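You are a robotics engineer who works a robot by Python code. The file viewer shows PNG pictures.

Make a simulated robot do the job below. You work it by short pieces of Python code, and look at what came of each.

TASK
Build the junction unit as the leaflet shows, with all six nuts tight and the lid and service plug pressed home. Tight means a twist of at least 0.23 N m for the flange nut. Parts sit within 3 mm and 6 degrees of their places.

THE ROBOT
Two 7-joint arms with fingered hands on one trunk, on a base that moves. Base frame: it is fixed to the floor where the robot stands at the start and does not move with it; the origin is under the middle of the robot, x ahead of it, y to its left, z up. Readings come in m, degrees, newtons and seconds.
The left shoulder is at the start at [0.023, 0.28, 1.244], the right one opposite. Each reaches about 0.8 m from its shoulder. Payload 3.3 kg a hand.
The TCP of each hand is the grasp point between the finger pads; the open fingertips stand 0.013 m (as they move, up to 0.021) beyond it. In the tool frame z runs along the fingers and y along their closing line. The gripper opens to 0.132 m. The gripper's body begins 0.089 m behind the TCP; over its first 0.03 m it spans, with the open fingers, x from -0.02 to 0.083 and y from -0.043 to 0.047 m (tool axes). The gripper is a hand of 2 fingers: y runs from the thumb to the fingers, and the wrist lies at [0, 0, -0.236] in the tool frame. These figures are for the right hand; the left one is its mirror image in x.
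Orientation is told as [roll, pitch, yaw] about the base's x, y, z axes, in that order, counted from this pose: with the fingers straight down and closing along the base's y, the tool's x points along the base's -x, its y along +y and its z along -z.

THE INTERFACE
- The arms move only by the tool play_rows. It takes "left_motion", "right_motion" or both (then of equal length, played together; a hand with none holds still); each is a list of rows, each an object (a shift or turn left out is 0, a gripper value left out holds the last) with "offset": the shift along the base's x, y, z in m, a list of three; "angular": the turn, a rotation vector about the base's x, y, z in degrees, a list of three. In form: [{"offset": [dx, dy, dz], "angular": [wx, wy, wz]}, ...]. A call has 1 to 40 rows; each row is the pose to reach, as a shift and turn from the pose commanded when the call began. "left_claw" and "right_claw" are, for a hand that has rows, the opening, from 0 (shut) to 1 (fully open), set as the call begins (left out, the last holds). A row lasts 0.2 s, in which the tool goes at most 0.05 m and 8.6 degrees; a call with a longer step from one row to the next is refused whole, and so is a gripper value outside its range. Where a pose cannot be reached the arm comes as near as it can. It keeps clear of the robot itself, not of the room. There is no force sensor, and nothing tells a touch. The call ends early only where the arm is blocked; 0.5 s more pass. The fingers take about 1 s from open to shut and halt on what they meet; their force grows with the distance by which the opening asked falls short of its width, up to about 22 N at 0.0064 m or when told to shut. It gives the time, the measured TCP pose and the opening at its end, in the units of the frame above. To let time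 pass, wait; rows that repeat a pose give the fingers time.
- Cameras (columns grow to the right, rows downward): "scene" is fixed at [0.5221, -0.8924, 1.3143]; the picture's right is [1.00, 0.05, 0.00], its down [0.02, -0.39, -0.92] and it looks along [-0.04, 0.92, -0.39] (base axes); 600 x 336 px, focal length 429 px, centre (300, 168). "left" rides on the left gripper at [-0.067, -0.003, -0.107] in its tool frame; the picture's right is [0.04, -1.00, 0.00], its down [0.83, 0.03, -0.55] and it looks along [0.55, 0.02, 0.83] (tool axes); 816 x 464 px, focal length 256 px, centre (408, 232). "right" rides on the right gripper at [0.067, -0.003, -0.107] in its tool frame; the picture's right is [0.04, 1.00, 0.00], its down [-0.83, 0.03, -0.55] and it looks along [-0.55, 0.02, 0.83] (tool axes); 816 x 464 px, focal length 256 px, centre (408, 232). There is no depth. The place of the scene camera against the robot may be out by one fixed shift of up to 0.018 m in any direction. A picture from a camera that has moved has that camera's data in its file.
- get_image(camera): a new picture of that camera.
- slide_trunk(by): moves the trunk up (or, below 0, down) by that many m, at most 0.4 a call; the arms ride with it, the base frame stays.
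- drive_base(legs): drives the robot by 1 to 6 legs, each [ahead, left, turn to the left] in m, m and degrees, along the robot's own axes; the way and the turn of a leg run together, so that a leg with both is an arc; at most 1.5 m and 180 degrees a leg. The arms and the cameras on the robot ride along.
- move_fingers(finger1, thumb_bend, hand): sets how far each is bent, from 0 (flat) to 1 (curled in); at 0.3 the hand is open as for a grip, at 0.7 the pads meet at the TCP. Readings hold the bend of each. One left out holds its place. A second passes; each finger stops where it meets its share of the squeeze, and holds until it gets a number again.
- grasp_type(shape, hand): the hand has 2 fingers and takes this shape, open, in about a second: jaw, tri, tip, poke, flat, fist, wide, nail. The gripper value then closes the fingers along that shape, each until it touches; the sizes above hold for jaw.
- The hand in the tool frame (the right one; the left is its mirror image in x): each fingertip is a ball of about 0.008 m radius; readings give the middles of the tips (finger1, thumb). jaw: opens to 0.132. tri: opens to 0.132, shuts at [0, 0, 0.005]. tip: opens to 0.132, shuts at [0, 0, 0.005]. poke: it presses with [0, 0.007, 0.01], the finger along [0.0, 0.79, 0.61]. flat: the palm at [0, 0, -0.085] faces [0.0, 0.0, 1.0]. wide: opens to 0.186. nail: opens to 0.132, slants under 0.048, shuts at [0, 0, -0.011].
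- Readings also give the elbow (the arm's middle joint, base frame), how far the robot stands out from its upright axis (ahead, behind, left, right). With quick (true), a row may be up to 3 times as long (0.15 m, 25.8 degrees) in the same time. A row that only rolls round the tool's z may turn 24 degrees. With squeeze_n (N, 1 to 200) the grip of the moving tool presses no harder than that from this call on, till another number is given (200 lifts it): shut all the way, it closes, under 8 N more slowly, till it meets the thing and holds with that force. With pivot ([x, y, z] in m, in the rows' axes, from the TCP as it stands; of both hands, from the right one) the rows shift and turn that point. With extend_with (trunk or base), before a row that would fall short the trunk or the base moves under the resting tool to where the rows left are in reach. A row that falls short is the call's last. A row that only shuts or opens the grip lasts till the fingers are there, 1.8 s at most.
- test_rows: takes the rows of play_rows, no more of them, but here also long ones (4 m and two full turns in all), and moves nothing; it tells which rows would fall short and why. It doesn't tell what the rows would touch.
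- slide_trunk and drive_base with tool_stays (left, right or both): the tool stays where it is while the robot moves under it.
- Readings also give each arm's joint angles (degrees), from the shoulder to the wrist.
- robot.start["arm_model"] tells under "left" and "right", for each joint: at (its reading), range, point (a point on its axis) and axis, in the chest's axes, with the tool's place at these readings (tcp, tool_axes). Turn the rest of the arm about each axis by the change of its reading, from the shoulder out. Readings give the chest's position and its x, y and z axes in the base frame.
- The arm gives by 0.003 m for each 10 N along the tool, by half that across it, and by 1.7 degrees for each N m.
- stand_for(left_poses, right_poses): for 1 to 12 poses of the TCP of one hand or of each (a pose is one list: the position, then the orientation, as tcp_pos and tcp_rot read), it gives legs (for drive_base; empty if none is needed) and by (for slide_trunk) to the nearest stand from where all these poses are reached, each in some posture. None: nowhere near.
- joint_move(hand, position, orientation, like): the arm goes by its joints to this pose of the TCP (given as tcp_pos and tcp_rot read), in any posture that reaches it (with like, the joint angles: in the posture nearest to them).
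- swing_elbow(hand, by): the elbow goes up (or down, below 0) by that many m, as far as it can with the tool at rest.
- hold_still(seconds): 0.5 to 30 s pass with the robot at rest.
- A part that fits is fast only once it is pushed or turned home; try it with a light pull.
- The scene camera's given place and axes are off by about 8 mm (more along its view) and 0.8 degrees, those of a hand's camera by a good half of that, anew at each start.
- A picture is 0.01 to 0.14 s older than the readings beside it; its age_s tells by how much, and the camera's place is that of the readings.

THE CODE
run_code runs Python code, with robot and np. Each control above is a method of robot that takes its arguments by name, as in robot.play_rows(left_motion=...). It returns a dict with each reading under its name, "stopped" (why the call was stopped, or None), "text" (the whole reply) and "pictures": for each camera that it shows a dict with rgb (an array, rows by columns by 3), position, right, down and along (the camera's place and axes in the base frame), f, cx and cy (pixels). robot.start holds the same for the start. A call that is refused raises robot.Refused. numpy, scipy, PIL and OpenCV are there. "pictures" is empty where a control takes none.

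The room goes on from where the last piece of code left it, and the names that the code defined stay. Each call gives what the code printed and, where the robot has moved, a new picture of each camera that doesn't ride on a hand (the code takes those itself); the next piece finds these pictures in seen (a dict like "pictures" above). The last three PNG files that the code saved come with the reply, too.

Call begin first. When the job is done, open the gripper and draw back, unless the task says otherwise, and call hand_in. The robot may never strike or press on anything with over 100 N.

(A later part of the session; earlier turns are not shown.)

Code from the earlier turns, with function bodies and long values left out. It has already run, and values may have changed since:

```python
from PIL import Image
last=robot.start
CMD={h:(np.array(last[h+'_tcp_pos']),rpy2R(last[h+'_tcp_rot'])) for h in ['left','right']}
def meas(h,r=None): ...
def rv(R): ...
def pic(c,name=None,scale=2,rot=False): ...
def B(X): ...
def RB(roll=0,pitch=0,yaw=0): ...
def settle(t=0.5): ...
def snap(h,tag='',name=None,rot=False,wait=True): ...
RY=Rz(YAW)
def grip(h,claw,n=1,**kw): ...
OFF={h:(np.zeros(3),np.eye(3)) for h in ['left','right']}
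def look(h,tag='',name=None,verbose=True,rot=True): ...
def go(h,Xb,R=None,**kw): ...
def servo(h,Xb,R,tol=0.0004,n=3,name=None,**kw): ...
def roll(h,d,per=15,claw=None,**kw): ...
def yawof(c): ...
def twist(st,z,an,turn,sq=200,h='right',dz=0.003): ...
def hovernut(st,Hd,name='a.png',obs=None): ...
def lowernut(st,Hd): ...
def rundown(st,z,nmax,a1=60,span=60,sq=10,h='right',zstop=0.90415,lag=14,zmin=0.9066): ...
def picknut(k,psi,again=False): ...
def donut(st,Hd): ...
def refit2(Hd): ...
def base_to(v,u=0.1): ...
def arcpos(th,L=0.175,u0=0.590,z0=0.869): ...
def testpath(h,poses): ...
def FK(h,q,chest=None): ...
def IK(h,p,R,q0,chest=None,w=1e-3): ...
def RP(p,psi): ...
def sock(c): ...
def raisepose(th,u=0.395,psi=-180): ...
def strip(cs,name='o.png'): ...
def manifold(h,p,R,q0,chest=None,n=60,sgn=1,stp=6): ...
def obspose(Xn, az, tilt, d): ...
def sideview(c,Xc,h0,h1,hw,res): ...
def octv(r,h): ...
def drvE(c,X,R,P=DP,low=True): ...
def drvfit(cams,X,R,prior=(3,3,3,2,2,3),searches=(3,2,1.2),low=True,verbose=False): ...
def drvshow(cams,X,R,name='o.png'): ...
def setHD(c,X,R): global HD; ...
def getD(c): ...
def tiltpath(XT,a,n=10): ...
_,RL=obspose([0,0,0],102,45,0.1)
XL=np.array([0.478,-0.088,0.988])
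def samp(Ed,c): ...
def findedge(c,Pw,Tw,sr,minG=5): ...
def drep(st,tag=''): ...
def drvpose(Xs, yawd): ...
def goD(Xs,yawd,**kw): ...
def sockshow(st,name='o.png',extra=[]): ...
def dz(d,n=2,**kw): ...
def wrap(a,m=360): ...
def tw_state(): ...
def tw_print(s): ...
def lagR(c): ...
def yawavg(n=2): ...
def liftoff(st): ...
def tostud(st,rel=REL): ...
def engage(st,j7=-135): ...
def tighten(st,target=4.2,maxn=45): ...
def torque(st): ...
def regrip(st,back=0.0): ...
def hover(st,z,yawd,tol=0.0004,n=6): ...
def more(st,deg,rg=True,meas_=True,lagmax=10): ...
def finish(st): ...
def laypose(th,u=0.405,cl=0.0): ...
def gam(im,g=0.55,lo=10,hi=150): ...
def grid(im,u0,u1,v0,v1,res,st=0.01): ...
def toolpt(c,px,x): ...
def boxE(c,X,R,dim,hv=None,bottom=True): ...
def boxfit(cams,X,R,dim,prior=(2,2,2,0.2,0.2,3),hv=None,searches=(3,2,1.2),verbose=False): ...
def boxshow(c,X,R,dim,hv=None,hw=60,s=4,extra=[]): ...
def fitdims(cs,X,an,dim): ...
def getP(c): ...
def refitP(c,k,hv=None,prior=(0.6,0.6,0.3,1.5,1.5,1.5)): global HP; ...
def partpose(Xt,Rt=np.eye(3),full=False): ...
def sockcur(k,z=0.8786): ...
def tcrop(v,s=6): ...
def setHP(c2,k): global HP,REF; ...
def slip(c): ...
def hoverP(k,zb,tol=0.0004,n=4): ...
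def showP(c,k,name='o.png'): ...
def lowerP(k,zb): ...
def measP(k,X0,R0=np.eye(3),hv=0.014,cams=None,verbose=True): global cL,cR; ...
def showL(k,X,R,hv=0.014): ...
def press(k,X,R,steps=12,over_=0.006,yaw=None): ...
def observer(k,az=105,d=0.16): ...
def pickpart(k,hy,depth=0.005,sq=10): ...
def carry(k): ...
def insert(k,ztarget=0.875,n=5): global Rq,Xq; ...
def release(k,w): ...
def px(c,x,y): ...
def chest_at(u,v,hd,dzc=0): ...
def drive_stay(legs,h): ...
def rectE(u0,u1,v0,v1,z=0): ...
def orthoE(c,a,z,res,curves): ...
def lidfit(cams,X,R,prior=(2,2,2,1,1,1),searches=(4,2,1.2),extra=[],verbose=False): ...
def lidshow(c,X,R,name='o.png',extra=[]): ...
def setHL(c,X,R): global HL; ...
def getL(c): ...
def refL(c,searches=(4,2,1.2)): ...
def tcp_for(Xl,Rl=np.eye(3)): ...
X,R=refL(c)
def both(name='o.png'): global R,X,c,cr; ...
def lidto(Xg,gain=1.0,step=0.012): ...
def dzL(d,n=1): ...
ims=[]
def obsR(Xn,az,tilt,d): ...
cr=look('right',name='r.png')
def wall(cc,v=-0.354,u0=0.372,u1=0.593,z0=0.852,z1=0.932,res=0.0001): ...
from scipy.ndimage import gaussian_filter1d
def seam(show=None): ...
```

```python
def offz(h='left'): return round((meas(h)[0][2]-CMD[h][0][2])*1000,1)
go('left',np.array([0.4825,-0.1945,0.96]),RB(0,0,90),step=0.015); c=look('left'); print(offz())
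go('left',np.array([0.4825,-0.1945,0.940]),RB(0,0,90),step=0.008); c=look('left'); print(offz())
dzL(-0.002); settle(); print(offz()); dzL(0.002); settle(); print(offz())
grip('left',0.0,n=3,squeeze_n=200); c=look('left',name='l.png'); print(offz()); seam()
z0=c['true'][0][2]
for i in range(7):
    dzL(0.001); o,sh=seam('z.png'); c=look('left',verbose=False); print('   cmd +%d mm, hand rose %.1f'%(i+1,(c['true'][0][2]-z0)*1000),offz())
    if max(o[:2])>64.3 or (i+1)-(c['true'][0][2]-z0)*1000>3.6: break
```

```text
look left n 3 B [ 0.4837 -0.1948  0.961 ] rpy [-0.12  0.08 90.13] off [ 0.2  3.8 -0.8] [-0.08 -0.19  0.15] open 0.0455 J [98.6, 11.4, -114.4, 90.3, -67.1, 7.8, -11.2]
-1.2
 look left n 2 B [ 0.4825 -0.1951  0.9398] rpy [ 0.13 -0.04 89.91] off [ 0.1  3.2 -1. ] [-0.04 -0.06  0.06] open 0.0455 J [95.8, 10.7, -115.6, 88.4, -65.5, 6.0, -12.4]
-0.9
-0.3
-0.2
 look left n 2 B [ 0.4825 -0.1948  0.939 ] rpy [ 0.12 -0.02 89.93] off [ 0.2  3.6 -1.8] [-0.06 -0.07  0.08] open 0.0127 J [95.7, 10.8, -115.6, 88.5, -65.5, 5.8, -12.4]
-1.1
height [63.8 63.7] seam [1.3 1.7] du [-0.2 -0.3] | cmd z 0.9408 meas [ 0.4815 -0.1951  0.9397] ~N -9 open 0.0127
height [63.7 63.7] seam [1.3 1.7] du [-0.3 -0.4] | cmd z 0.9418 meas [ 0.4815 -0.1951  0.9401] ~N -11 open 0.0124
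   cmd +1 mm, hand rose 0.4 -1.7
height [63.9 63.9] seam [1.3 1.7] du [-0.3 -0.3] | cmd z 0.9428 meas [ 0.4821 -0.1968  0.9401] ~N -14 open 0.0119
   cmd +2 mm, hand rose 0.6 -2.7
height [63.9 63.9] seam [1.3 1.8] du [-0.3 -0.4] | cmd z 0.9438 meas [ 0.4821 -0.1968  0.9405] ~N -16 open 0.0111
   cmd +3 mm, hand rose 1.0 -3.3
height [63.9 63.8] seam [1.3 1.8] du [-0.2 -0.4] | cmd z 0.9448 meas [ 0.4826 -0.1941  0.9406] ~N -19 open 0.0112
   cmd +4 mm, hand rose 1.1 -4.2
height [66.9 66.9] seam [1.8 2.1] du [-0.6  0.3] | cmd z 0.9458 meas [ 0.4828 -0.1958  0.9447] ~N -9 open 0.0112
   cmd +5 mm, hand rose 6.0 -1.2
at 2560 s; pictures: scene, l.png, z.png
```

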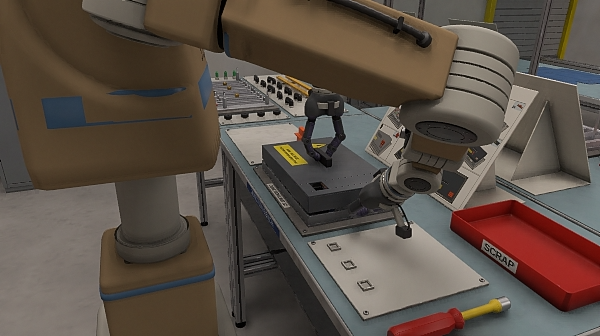

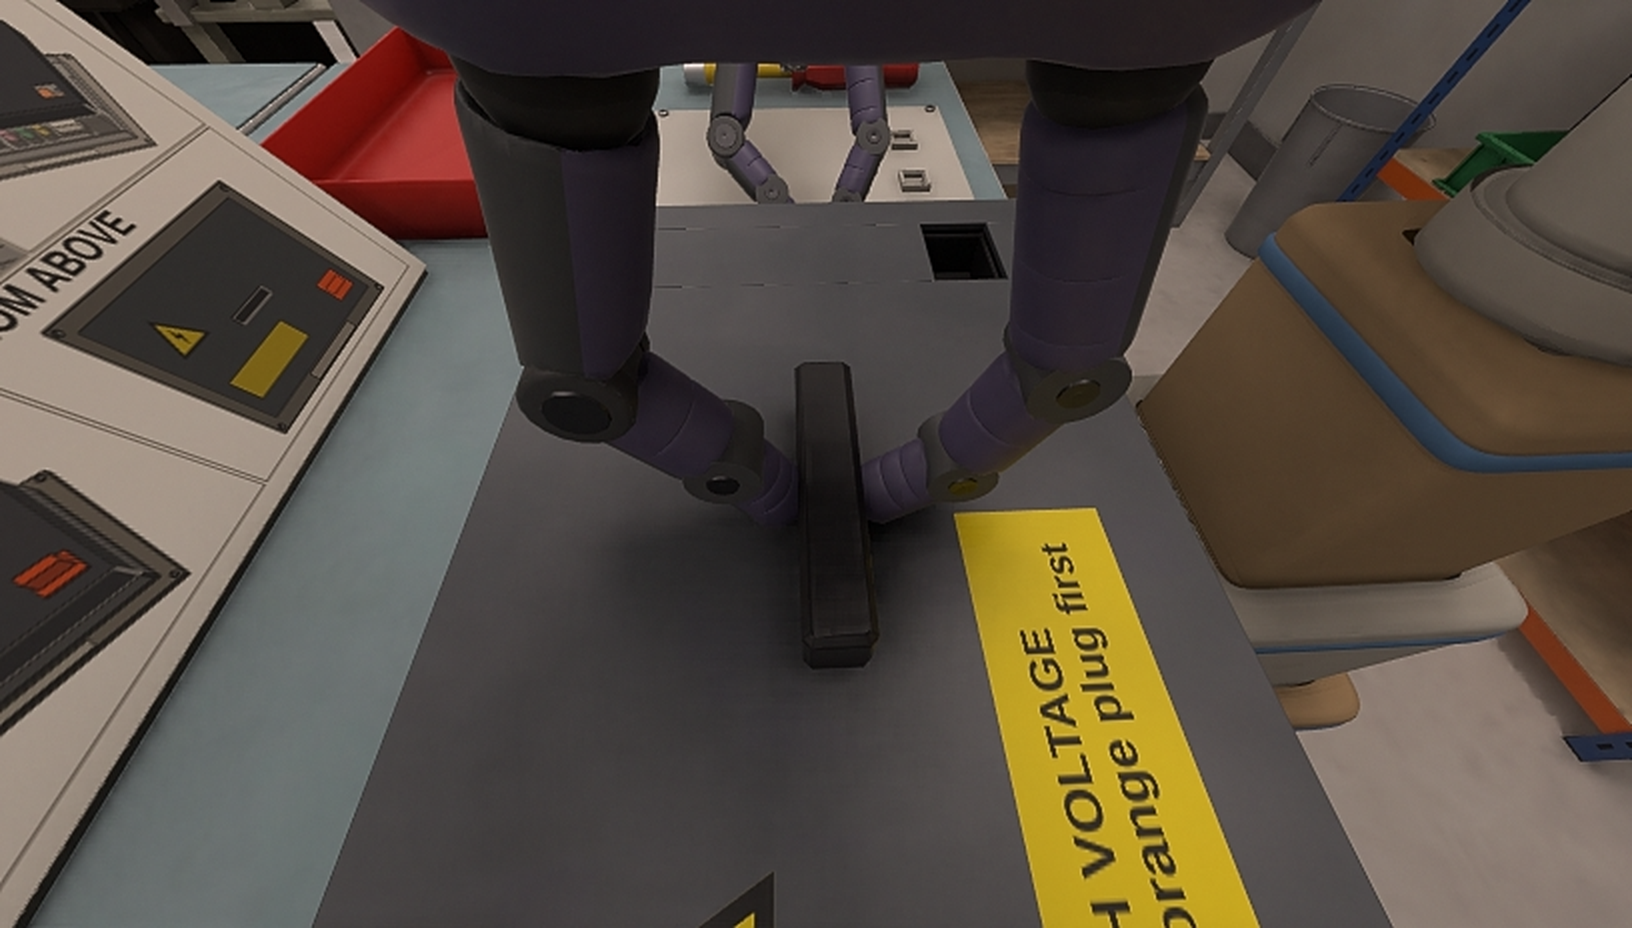

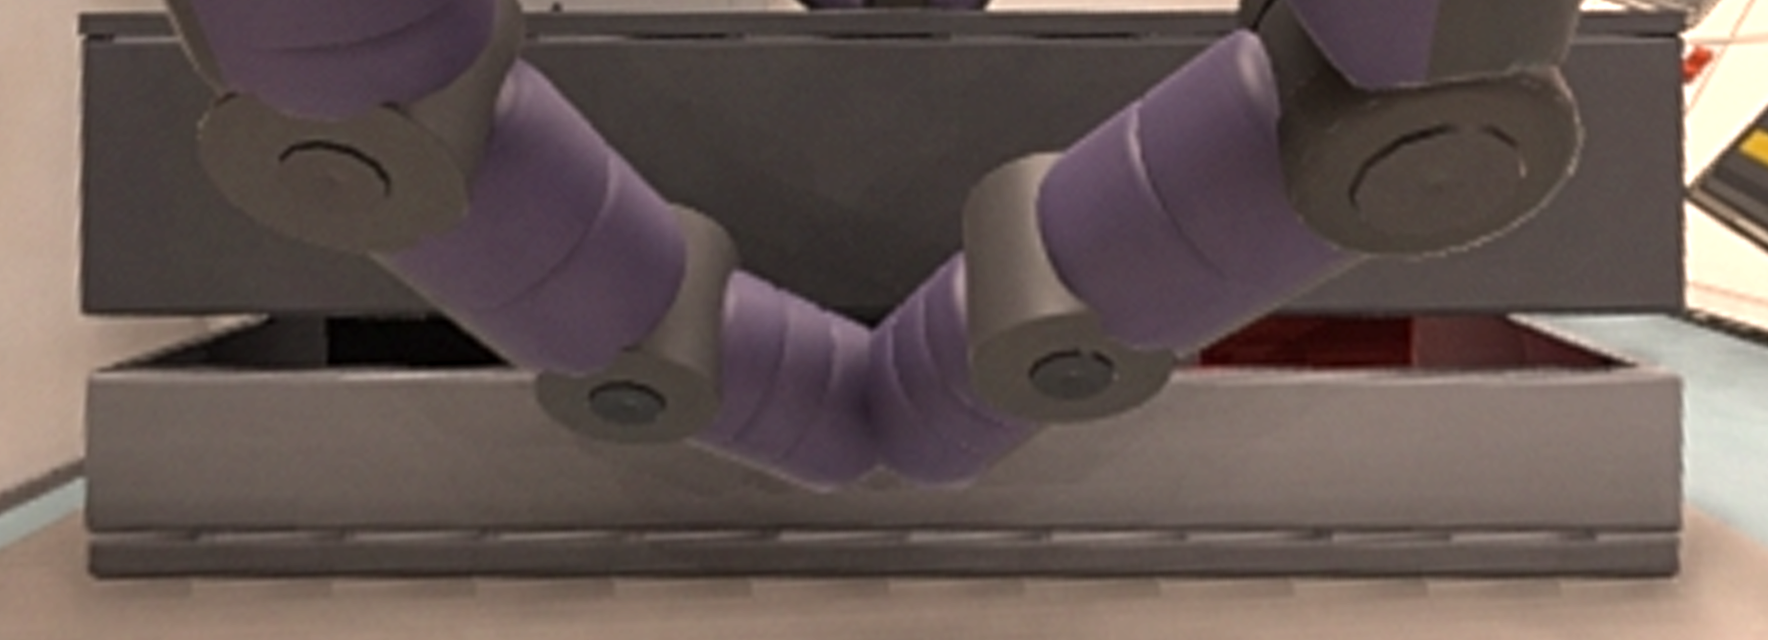

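```python
def lidst(tag=''):
    global c,X,R
    c=look('left',verbose=False)
    X,R=lidfit([c],*getL(c),prior=(1.5,1.5,1.5,2,2,1),searches=(5,3,1.5)); setHL(c,X,R)
    print('   ',tag,'lid',X,np.round(rv(R),2),'hand z',round(c['true'][0][2],4),'off',round(OFF['left'][0][2]*1000,1))
HL=(HL[0],(RB(0,0,90).T@RY)); lidst()
for i in range(4):
    dzL(-0.002,2); seam(); lidst()
seam('z.png')
```

```text
lid [ 0.4816 -0.1945  0.9288] [-0.65 -0.73  0.  ] hand z 0.945 off -0.8
height [67.2 67.6] seam [1.8 2.2] du [-0.8  0.2] | cmd z 0.9438 meas [ 0.4815 -0.1967  0.9434] ~N -6 open 0.0112
     lid [ 0.4812 -0.1952  0.9271] [ 0.04 -0.8   0.06] hand z 0.9433 off -0.5
height [66.  66.5] seam [1.8 2.2] du [-0.5  0. ] | cmd z 0.9418 meas [ 0.4836 -0.1969  0.9424] ~N -3 open 0.0112
     lid [ 0.4818 -0.1947  0.9255] [-0.13 -0.61  0.04] hand z 0.9417 off -0.1
height [63.8 64.5] seam [1.5 2. ] du [-0.9 -0.3] | cmd z 0.9398 meas [ 0.4834 -0.1961  0.9405] ~N -3 open 0.0112
     lid [ 0.4815 -0.1949  0.9236] [ 0.11 -0.52  0.05] hand z 0.9398 off -0.0
height [63.7 63.5] seam [1.4 1.4] du [-0.6  0. ] | cmd z 0.9378 meas [ 0.4831 -0.1953  0.9395] ~N 1 open 0.0114
     lid [ 0.4815 -0.1948  0.9232] [ 0.05 -0.48  0.07] hand z 0.9391 off 1.2
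height [63.6 63.4] seam [1.4 1.4] du [-0.5  0. ] | cmd z 0.9378 meas [ 0.4832 -0.1953  0.9395] ~N 1 open 0.0114
at 2568 s; pictures: scene, z.png
```

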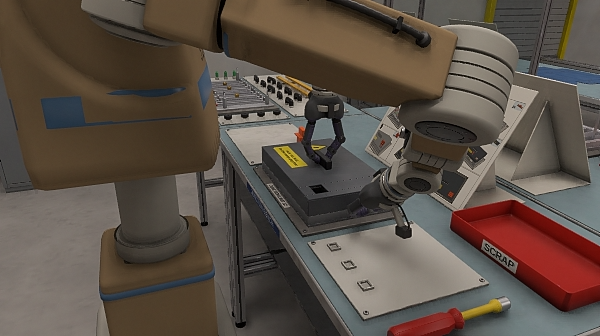

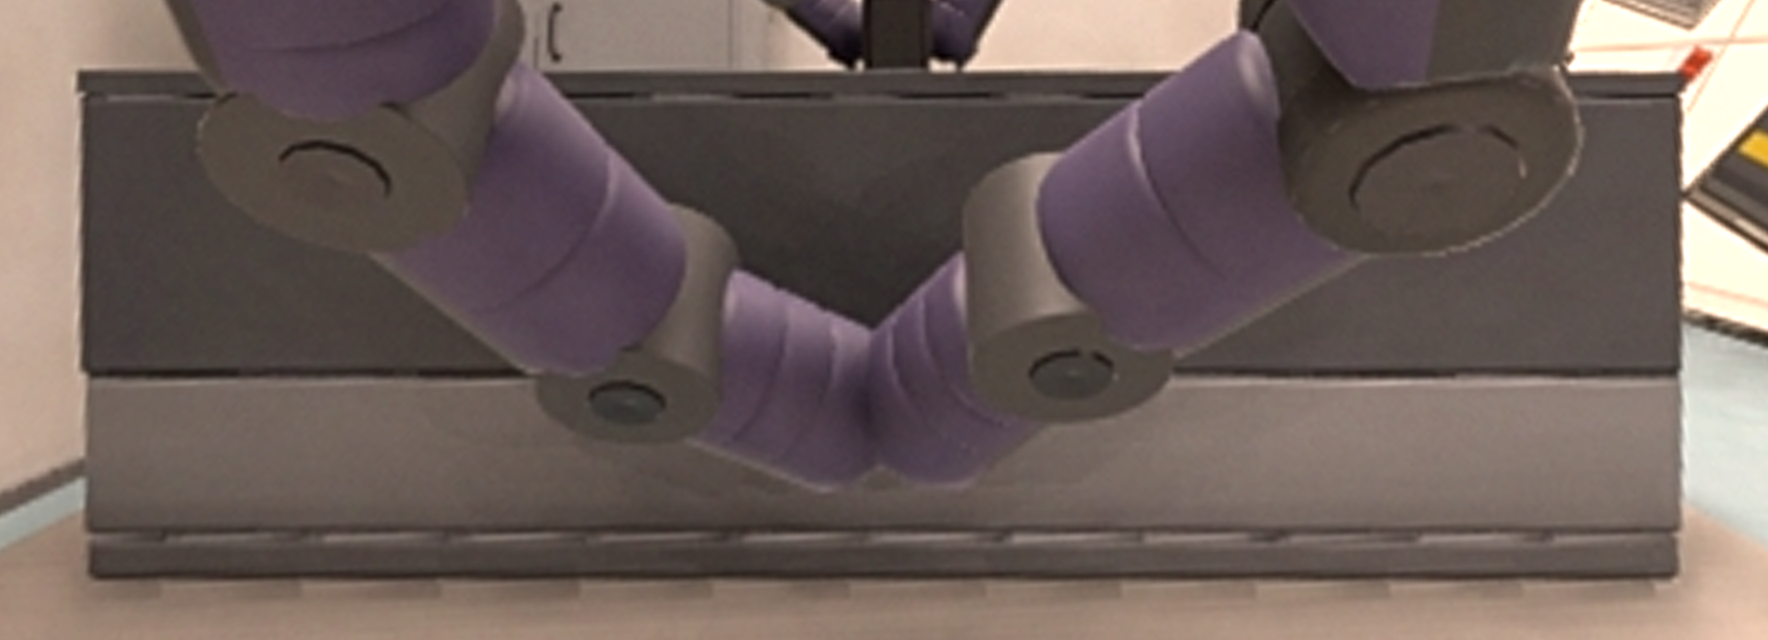

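```python
def offL():
    global c
    c=look('left',verbose=False); return OFF['left'][0][2]*1000
def forceto(F,n=5):
    tgt=-0.3+0.3*F
    for i in range(n):
        o=offL(); e=tgt-o
        if abs(e)<0.35: break
        d=np.clip(-e*(1.25 if F>0 else 1.0),-6,6 if F>0 else 8)/1000; dzL(d,max(1,int(abs(d)/0.002)+1))
    return (offL()+0.3)/0.3
held=False
for F in (12,20,30,45):
    print('PRESS',F,round(forceto(F),1)); seam()
    print(' unload',round(forceto(2),1)); seam()
    for i in range(6):
        dzL(0.0008); o,sh=seam(); f=(offL()+0.3)/0.3; print('     pull',round(-f,1))
        if max(o[:2])>64.3: break
        if f<-4.5: held=True; break
    if held: break
print('held',held,F); print(forceto(0)); seam('z.png')
```

```text
PRESS 12 11.5
height [63.6 63.4] seam [1.4 1.5] du [-0.5  0.1] | cmd z 0.9353 meas [ 0.4822 -0.1961  0.9389] ~N 7 open 0.0115
 unload 1.2
height [63.6 63.5] seam [1.4 1.4] du [-0.2  0.3] | cmd z 0.9388 meas [ 0.4824 -0.196   0.9393] ~N -3 open 0.0115
height [63.6 63.5] seam [1.5 1.4] du [0.  0.6] | cmd z 0.9396 meas [ 0.4834 -0.1954  0.9388] ~N -8 open 0.0114
     pull 1.6
height [63.7 64.8] seam [1.5 2. ] du [0.1 0.3] | cmd z 0.9404 meas [ 0.4828 -0.1955  0.9398] ~N -7 open 0.0114
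     pull 0.8
PRESS 20 20.6
height [63.4 63.4] seam [1.4 1.5] du [0.  0.3] | cmd z 0.9317 meas [ 0.4828 -0.1957  0.9384] ~N 17 open 0.0128
 unload 2.8
height [63.5 63.5] seam [1.5 1.5] du [0.  0.3] | cmd z 0.9377 meas [ 0.4843 -0.1965  0.9394] ~N 1 open 0.0127
height [63.5 63.4] seam [1.5 1.5] du [0.1 0.3] | cmd z 0.9385 meas [ 0.4842 -0.1964  0.9396] ~N -1 open 0.0123
     pull -0.7
height [63.5 63.4] seam [1.3 1.7] du [-0.4 -0.7] | cmd z 0.9393 meas [ 0.4824 -0.1944  0.9385] ~N -8 open 0.0122
     pull -0.1
height [63.6 63.5] seam [1.2 1.7] du [-0.1 -0.2] | cmd z 0.9401 meas [ 0.4828 -0.1944  0.9386] ~N -10 open 0.0122
     pull 2.4
height [64.8 64.7] seam [1.8 2. ] du [0.4 0.6] | cmd z 0.9409 meas [ 0.4847 -0.196   0.9405] ~N -6 open 0.0122
     pull 3.2
PRESS 30 29.6
height [63.5 63.6] seam [1.4 1.4] du [-0.5  0. ] | cmd z 0.9274 meas [ 0.4835 -0.1961  0.9366] ~N 26 open 0.0146
 unload 1.6
height [63.6 63.4] seam [1.4 1.4] du [-0.8 -0.3] | cmd z 0.9377 meas [ 0.4829 -0.1969  0.9383] ~N -3 open 0.014
height [63.6 63.4] seam [1.5 1.4] du [-0.8 -0.2] | cmd z 0.9385 meas [ 0.4829 -0.197   0.9384] ~N -5 open 0.014
     pull 1.6
height [63.6 63.4] seam [1.5 1.5] du [-0.7 -0.4] | cmd z 0.9393 meas [ 0.4827 -0.1969  0.9387] ~N -7 open 0.0132
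     pull 3.3
height [63.7 63.5] seam [1.5 1.5] du [-0.8 -0.4] | cmd z 0.9401 meas [ 0.4827 -0.1969  0.9388] ~N -9 open 0.0131
     pull 5.8
held True 30
-0.6447149215204072
height [63.7 63.5] seam [1.5 1.6] du [-0.7 -0.3] | cmd z 0.9384 meas [ 0.4827 -0.1969  0.9385] ~N -5 open 0.0134
at 2606 s; pictures: scene, z.png
```

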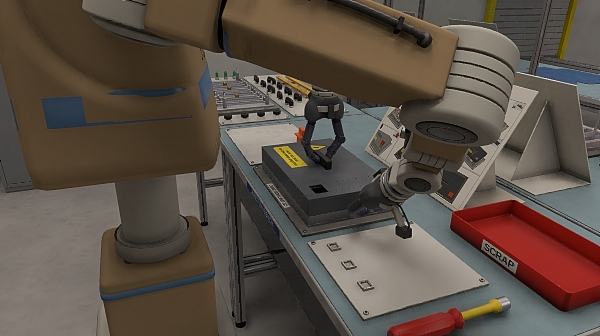

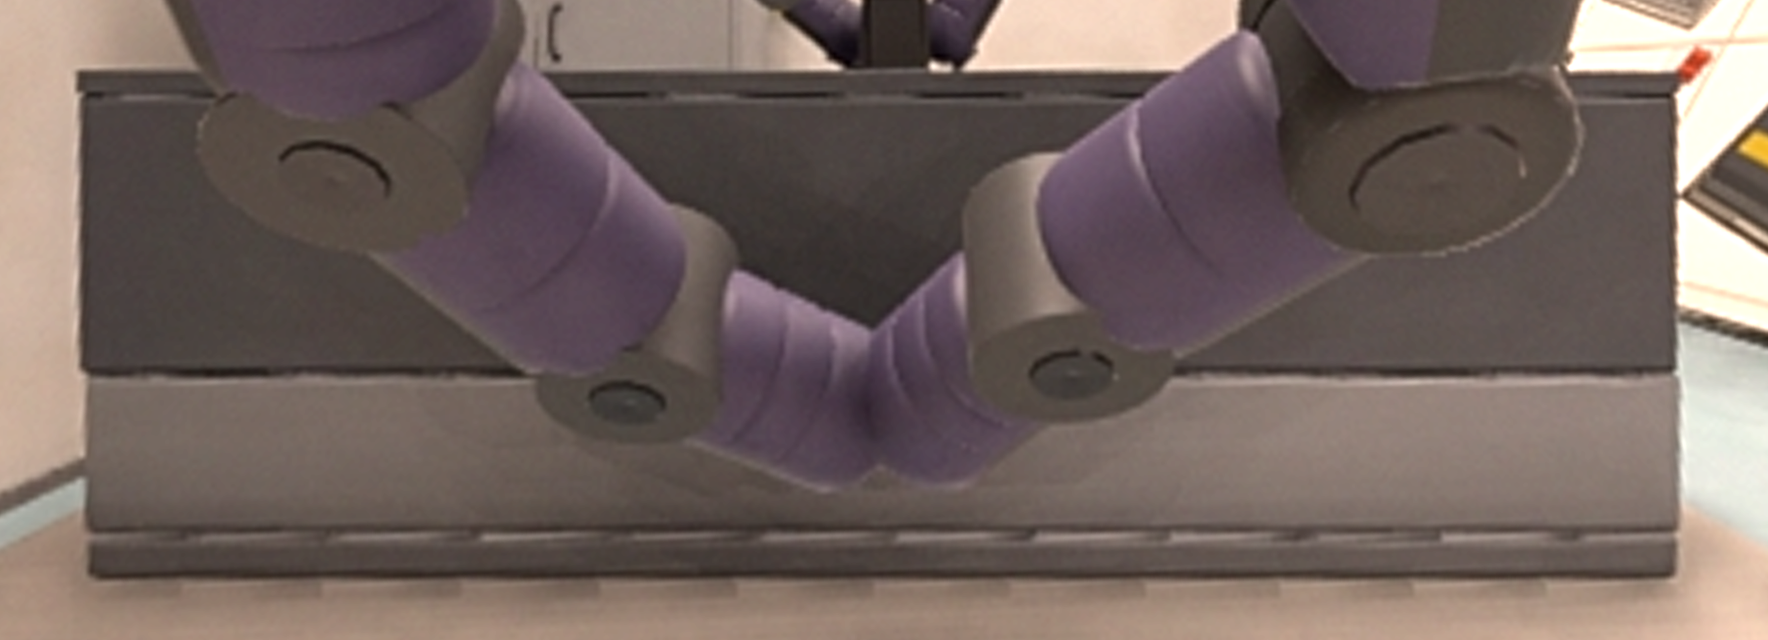

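```python
for z in (0.9395,0.9402,0.9409,0.9415):
    dzL(z-CMD['left'][0][2]); o,sh=seam(); f=(offL()+0.3)/0.3; print('     pull',round(-f,1))
    if max(o[:2])>64.3 or f<-8.5: break
dzL(0.9383-CMD['left'][0][2],2); seam('z.png')
```

```text
height [63.7 63.5] seam [1.5 1.5] du [-0.8 -0.3] | cmd z 0.9395 meas [ 0.4827 -0.1969  0.9387] ~N -8 open 0.0134
     pull 3.9
height [63.7 64.2] seam [1.3 1.6] du [-0.5 -0.6] | cmd z 0.9402 meas [ 0.4826 -0.1952  0.9403] ~N -5 open 0.0133
     pull 4.6
height [63.7 64.3] seam [1.3 1.6] du [-0.5 -0.7] | cmd z 0.9409 meas [ 0.4826 -0.1952  0.9403] ~N -7 open 0.0133
     pull 6.8
height [63.7 63.6] seam [1.3 1.4] du [-0.4 -0.7] | cmd z 0.9383 meas [ 0.4831 -0.1954  0.9383] ~N -5 open 0.0134
at 2611 s; pictures: scene, z.png
```

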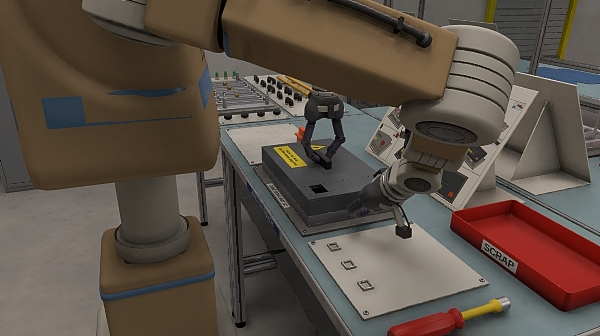

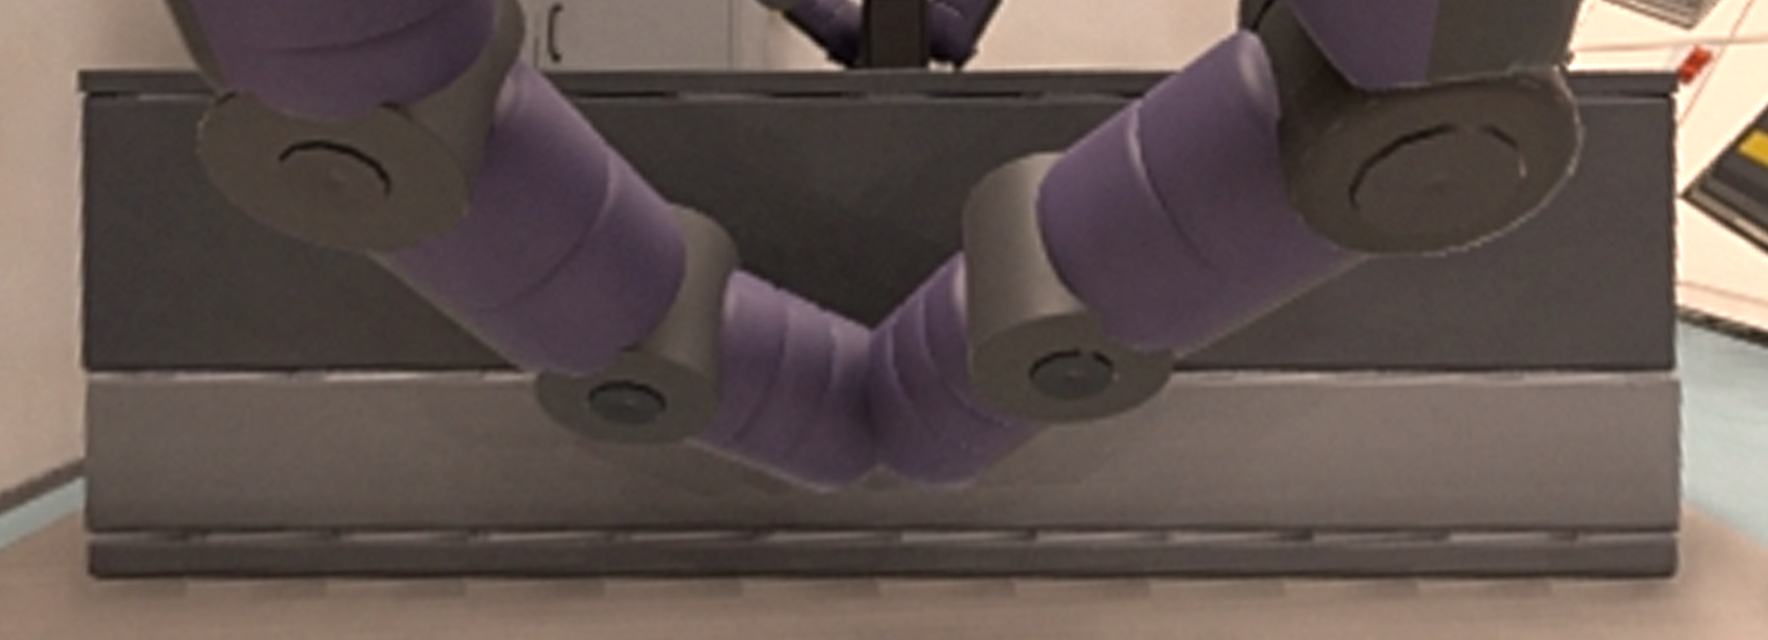

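```python
def toppress(F,v=-0.136,u=0.4825):
    grip('left',0.35,n=3); dzL(0.035,3); look('left',verbose=False)
    go('left',np.array([u,v,0.972]),RB(0,0,90),step=0.02,claw=0.0); 
    servo('left',np.array([u,v,0.942]),RB(0,0,90),n=2,tol=0.001,step=0.01); o0=OFF['left'][0][2]*1000
    dzL(-0.005,2)
    for i in range(16):
        dzL(-0.0015); f=(offL()-o0)/0.3; print('    press',round(f,1),'hand z',round(c['true'][0][2],4),'open',last['left_opening'])
        if f>F-2: break
    seam(); dzL(0.975-CMD['left'][0][2],8); look('left',verbose=False)
def pulltest(maxF=8):
    go('left',np.array([0.4825,-0.1945,0.972]),RB(0,0,90),step=0.02,claw=0.35)
    servo('left',np.array([0.4825,-0.1945,0.940]),RB(0,0,90),n=2,tol=0.001,step=0.01); o0=OFF['left'][0][2]*1000
    grip('left',0.0,n=3,squeeze_n=200); o1=offL(); z0=c['true'][0][2]; o_,_=seam(); print('   zero',round(o0,1),round(o1,1)); ok=True
    for i in range(6):
        dzL(0.0008); o,sh=seam(); f=-(offL()-o0)/0.3; print('    pull',round(f,1),'rose',round((c['true'][0][2]-z0)*1000,1))
        if max(o[:2])>64.25: ok=False; break
        if f>maxF: break
    dzL(-0.0008*(i+1)-0.0008,2); seam('z.png'); return ok
toppress(18); print('held',pulltest(8))
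```

```text
look left n 3 B [ 0.4828 -0.1352  0.9424] rpy [ 0.16 -0.05 89.94] off [ 1.1  3.8 -0.2] [ 0.03  0.17 -0.  ] open 0.0 J [97.3, 20.9, -117.4, 94.1, -64.7, 4.6, -17.5]
    press 0.0 hand z 0.936 open 0.0
    press 4.5 hand z 0.9358 open 0.0
    press 9.1 hand z 0.9357 open 0.0
    press 13.9 hand z 0.9356 open 0.0
    press 18.5 hand z 0.9355 open 0.0
height [63.7 63.6] seam [1.2 1.5] du [-0.4 -0.6] | cmd z 0.9301 meas [ 0.4819 -0.1363  0.9354] ~N 13 open 0.0
 look left n 2 B [ 0.4825 -0.1955  0.9392] rpy [-0.09  0.12 89.96] off [ 0.5  2.8 -0.5] [-0.11  0.04 -0.05] open 0.0452 J [95.9, 10.8, -115.8, 88.8, -65.2, 5.6, -12.2]
 look left n 2 B [ 0.4824 -0.1944  0.9399] rpy [-0.12  0.08 89.99] off [ 0.3  2.9 -0.6] [-0.19 -0.07 -0.06] open 0.0452 J [96.0, 11.1, -115.8, 89.0, -65.2, 5.6, -12.2]
height [63.6 63.4] seam [1.3 1.5] du [-0.4 -0.7] | cmd z 0.9405 meas [ 0.4825 -0.1948  0.9383] ~N -12 open 0.0117
   zero -0.6 -1.5
height [63.6 63.5] seam [1.2 1.6] du [-0.4 -0.7] | cmd z 0.9413 meas [ 0.4825 -0.1949  0.9385] ~N -14 open 0.0116
    pull 5.0 rose 0.2
height [63.6 63.4] seam [1.3 1.5] du [-0.4 -0.7] | cmd z 0.9421 meas [ 0.4825 -0.1948  0.9388] ~N -16 open 0.0116
    pull 6.8 rose 0.5
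height [63.7 63.5] seam [1.3 1.5] du [-0.4 -0.7] | cmd z 0.9429 meas [ 0.483  -0.1948  0.9403] ~N -14 open 0.0116
    pull 9.3 rose 0.5
height [63.7 63.6] seam [1.3 1.5] du [-0.4 -0.7] | cmd z 0.9397 meas [ 0.4823 -0.1939  0.9397] ~N -5 open 0.0117
held True
at 2639 s; pictures: scene, z.png
```

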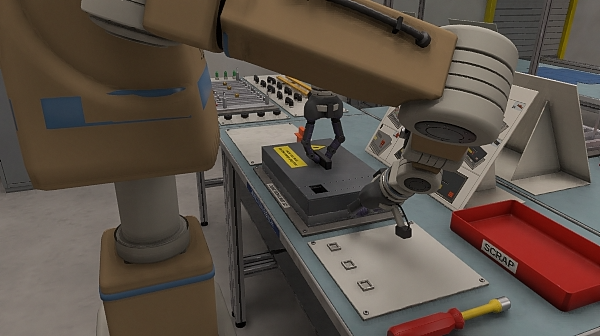

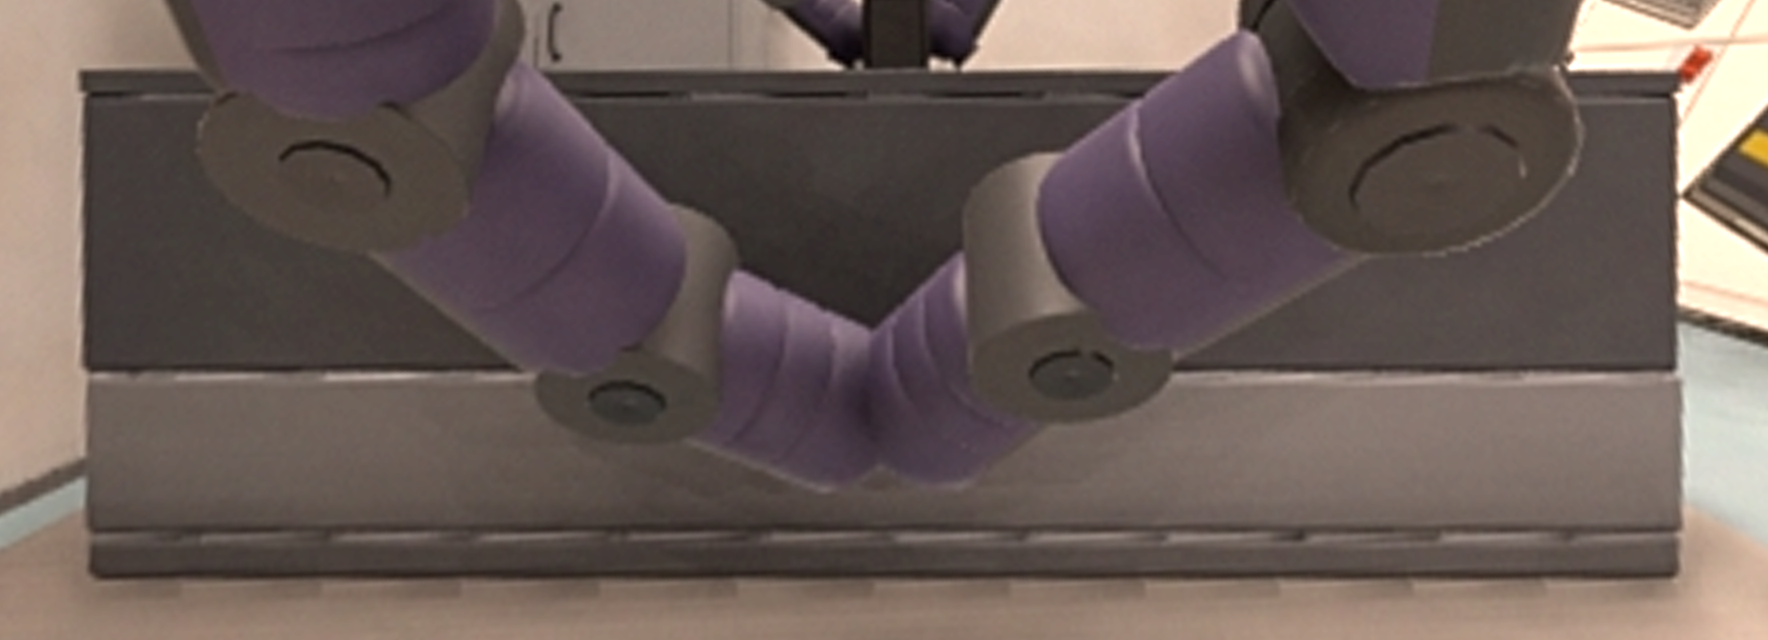

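```python
toppress(36,v=-0.136); toppress(36,v=-0.252)
go('left',np.array([0.47,-0.20,1.0]),RB(0,0,90),claw=0.6); c=look('left',name='l.png'); seam('z.png')
```

```text
look left n 3 B [ 0.4821 -0.1357  0.9429] rpy [-0.04  0.07 89.96] off [0.7 3.1 0.2] [-0.25 -0.14 -0.16] open 0.0 J [97.4, 21.0, -117.9, 94.7, -64.0, 4.3, -17.1]
 look left n 3 B [ 0.4826 -0.1359  0.9421] rpy [ 0.45 -0.11 89.97] off [0.8 3.2 0.2] [-0.14  0.32 -0.18] open 0.0 J [97.3, 20.4, -118.0, 93.6, -64.2, 5.1, -17.6]
    press 2.1 hand z 0.9362 open 0.0
    press 6.6 hand z 0.9361 open 0.0
    press 11.1 hand z 0.9359 open 0.0
    press 15.8 hand z 0.9358 open 0.0
    press 20.4 hand z 0.9357 open 0.0
    press 26.0 hand z 0.9358 open 0.0
    press 30.8 hand z 0.9358 open 0.0
    press 35.1 hand z 0.9356 open 0.0
height [63.7 63.5] seam [1.2 1.5] du [-0.4 -0.6] | cmd z 0.9248 meas [ 0.4814 -0.1369  0.9365] ~N 34 open 0.0
 look left n 2 B [ 0.4835 -0.2519  0.9421] rpy [-0.43 -0.26 90.4 ] off [0.1 3.2 0.5] [ 0.1  -0.09  0.16] open 0.0 J [95.7, 0.3, -114.8, 80.6, -66.4, 8.5, -8.7]
 look left n 2 B [ 0.483  -0.2522  0.9418] rpy [-0.2   0.14 89.91] off [0.6 3.  0.3] [-0.05 -0.3   0.08] open 0.0 J [95.6, 0.6, -114.8, 80.7, -66.1, 8.7, -9.4]
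    press 2.3 hand z 0.936 open 0.0
    press 6.6 hand z 0.9358 open 0.0
    press 11.9 hand z 0.9358 open 0.0
    press 15.3 hand z 0.9354 open 0.0
    press 20.0 hand z 0.9353 open 0.0
    press 23.4 hand z 0.9348 open 0.0
    press 28.0 hand z 0.9347 open 0.0
    press 33.4 hand z 0.9348 open 0.0
    press 38.3 hand z 0.9348 open 0.0
height [63.7 63.4] seam [1.2 1.5] du [-0.5 -0.6] | cmd z 0.923 meas [ 0.4835 -0.2527  0.9346] ~N 34 open 0.0
 look left n 3 B [ 0.4692 -0.2011  0.9999] rpy [-0.03  0.18 89.89] off [-1.   2.4  1.4] [-0.17 -0.14  0.03] open 0.0786 J [102.7, 12.4, -110.8, 96.3, -70.6, 9.9, -6.8]
height [63.8 63.8] seam [1.2 1.5] du [-0.4 -0.6] | cmd z 0.9984 meas [ 0.4695 -0.2024  1.    ] ~N 0 open 0.0786
at 2680 s; pictures: scene, l.png, z.png
```

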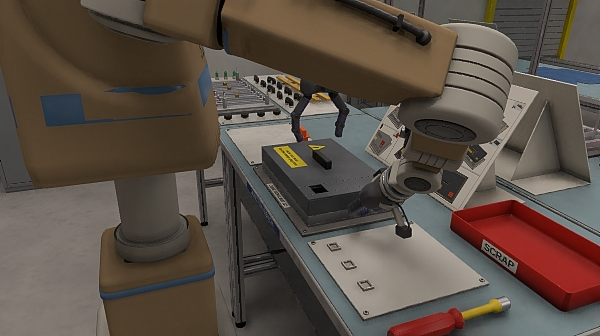

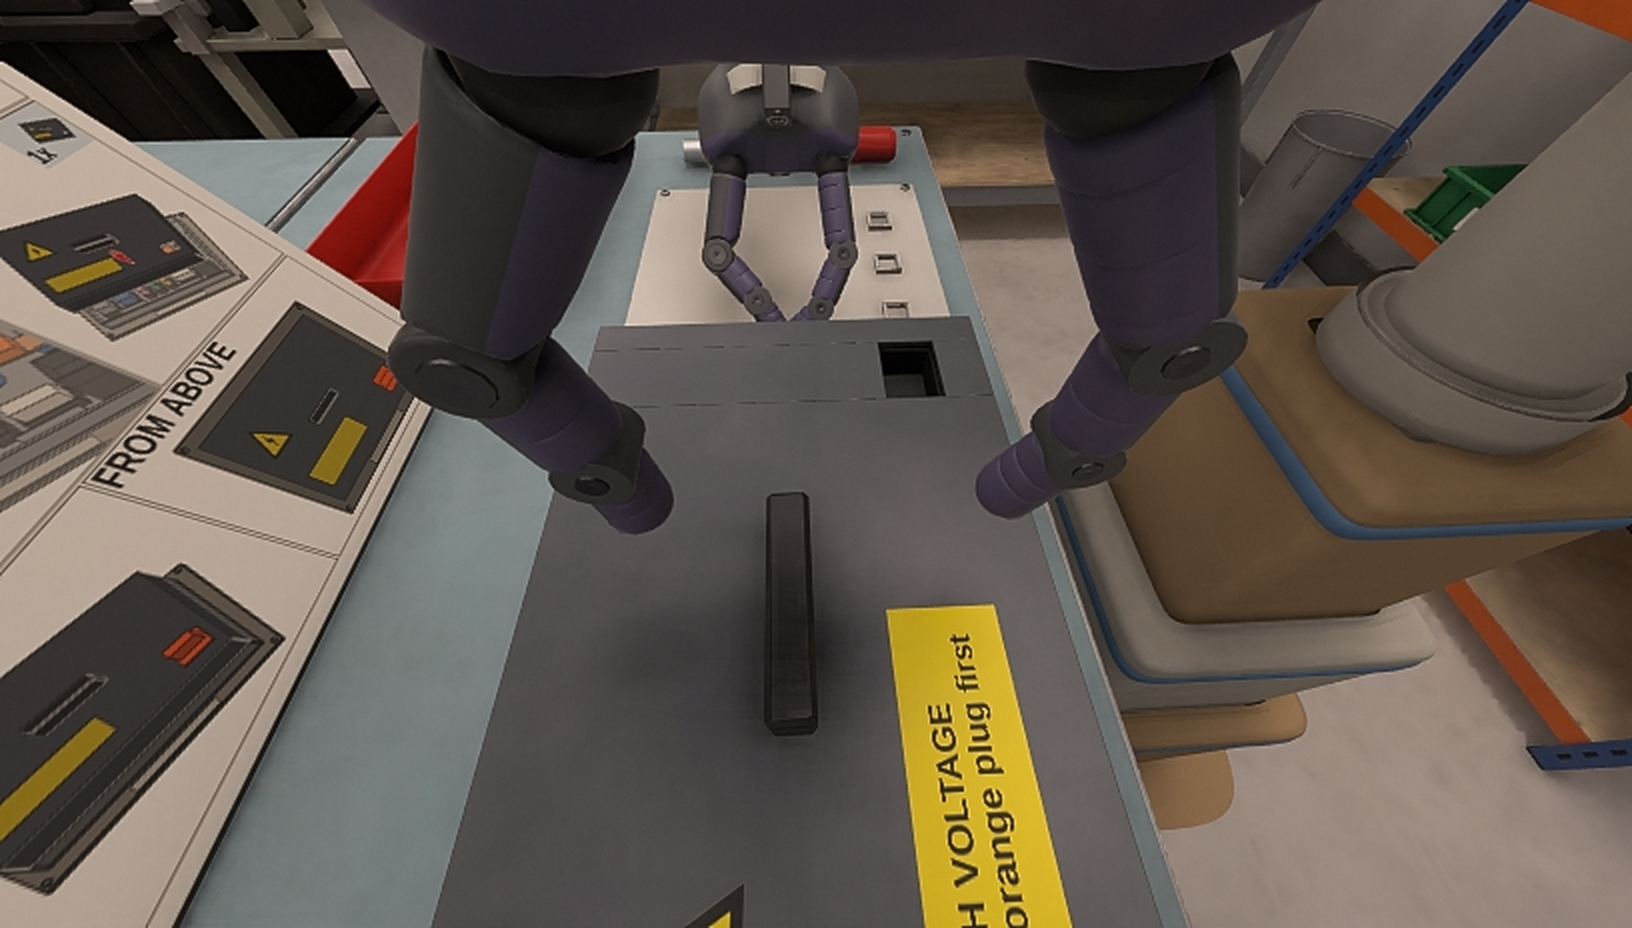

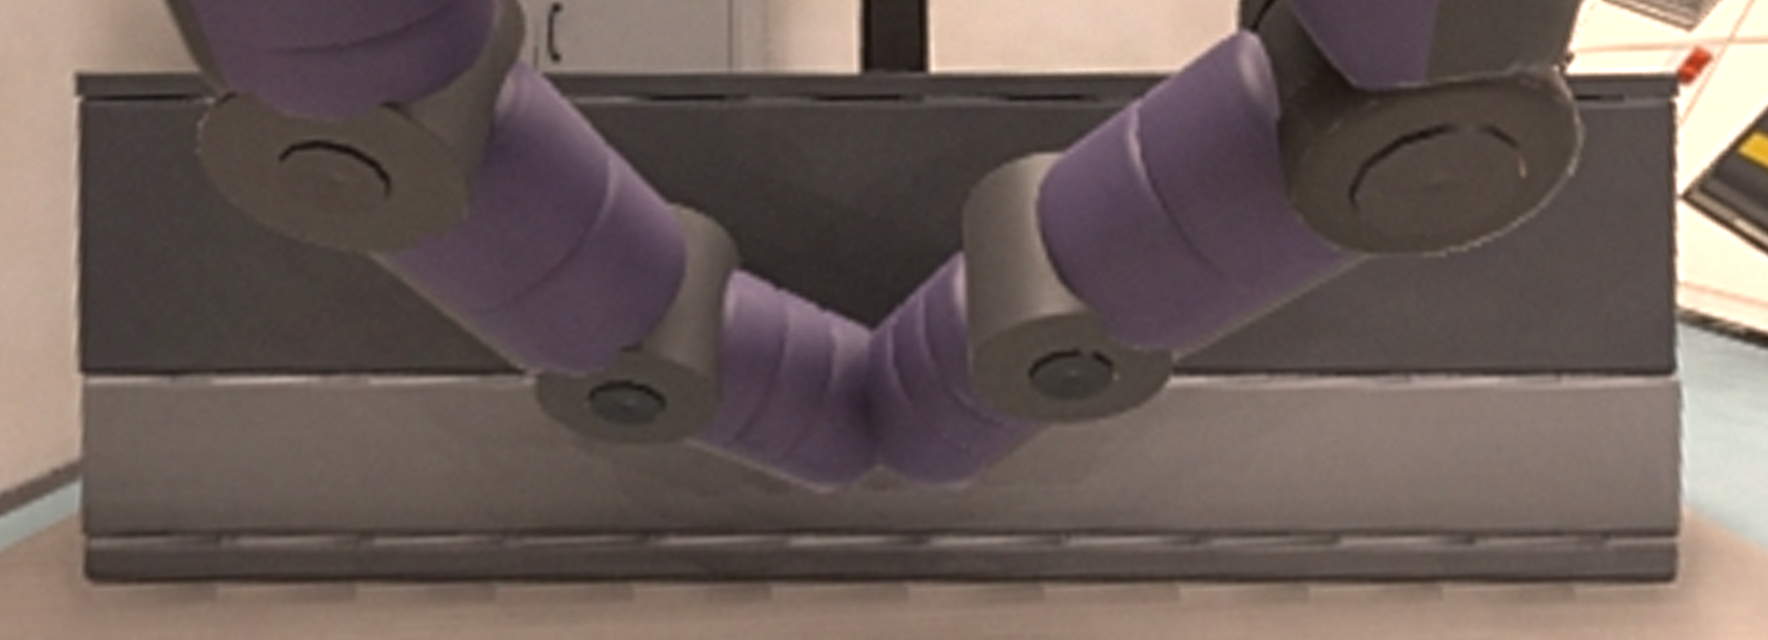

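```python
go('left',np.array([0.50,0.05,1.02]),RB(0,0,90),claw=1.0); c=look('left',name='l.png')
p,R_=obsR([0.4825,-0.385,0.892],-90,45,0)
go('right',p+[0,-0.04,0.05],R_,step=0.02); go('right',np.array([0.45,-0.42,1.02]),RB(0,0,90),claw=1.0); cr=look('right',verbose=False)
HV=[]
for T in ([0.42,-0.33,0.97],[0.4175,-0.25,0.97]):
    go('right',np.array(T),RB(0,0,90)); cr=look('right',name='r.png'); HV.append(cr)
XL,RL=lidfit(HV,np.array([0.4822,-0.194,0.9231]),np.eye(3),prior=(1,1,0.3,0.1,0.1,0.3),searches=(3,2,1.2),verbose=True); print(XL,rv(RL))
ims=[np.clip(orthoE(q,(0.395,0.445,-0.346,-0.286),0.923,0.0001,[]).astype(float)*3,0,255).astype(np.uint8) for q in HV]
Image.fromarray(np.hstack(ims)).save('z.png')
```

```text
look left n 9 B [0.5008 0.0486 1.0189] rpy [ 0.39 -0.14 89.9 ] off [-0.3  1.   0.3] [-0.03  0.25 -0.07] open 0.1307 J [110.6, 45.0, -122.7, 90.1, -72.2, 14.2, -47.1]
 look right n 8 B [ 0.4209 -0.3306  0.971 ] rpy [ 0.07  0.23 90.18] off [0.2 2.7 1.8] [-0.27  0.08 -0.05] open 0.1321 J [100.0, -14.6, -113.1, 82.0, -66.0, 12.7, 7.3]
EXTRA {'right hand out of reach, approached as far as the arm can': "row 1 (row 1: the arm would meet the robot's body; short by 0.015 m and 0.0 degrees)"}
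STOPPED None | t: 2689.6; left_tcp_pos: [0.4335, 0.2555, 1.0185]; left_tcp_rot: [0.3, -0.1, 115.0]; left_opening: 0.1307; left_shape: jaw; left_bend: [0.3, 0.31]; left_fin ... l left (down, up): [-0.596, 0.165]; robot x, y, heading: [0.2193, -0.2699, 25.2]; stands out: [0.501, 0.286, 0.547, 0.342]; chest position: [0.2253, -0.265, 1.3146]; chest axes: [[0.9052, 0.425, -0.0091], [-0.425, 0.9052, -0.0021], [0.0074, 0.0058, 1.0]]
right t 2689.6 B [ 0.4199 -0.3185  0.9703] rpy [ 0.1  0.2 90.2] err [  2.6 -65.8   2.1] [-0.5  0.2  0.2] open 0.1321 J [99.8, -17.0, -113.2, 78.9, -66.2, 13.7, 6.9]
Traceback (most recent call last):
  File "code201", line 6, in <module>
    go('right',np.array(T),RB(0,0,90)); cr=look('right',name='r.png'); HV.append(cr)
    ~~^^^^^^^^^^^^^^^^^^^^^^^^^^^^^^^^
  File "code26", line 12, in go
    return move(h,p,Rc,**kw)
  File "code39", line 32, in move
    return play(h,interp(p0,Ra,p,R,step,ang,h),claw,verbose,**kw)
  File "code40", line 16, in play
    print('STOPPED',r['stopped'],'|',r['text'][:150].replace('\n','; '),'...',r['text'][-250:].replace('\n','; ')); rep(h,ch[-1]); settle(); sync(h); OFF[h]=(np.zeros(3),np.eye(3)); raise Short()
                                                                                                                                                                                      ^^^^^^^^^^^^^
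Short
at 2690 s; pictures: scene, l.png, r.png
```

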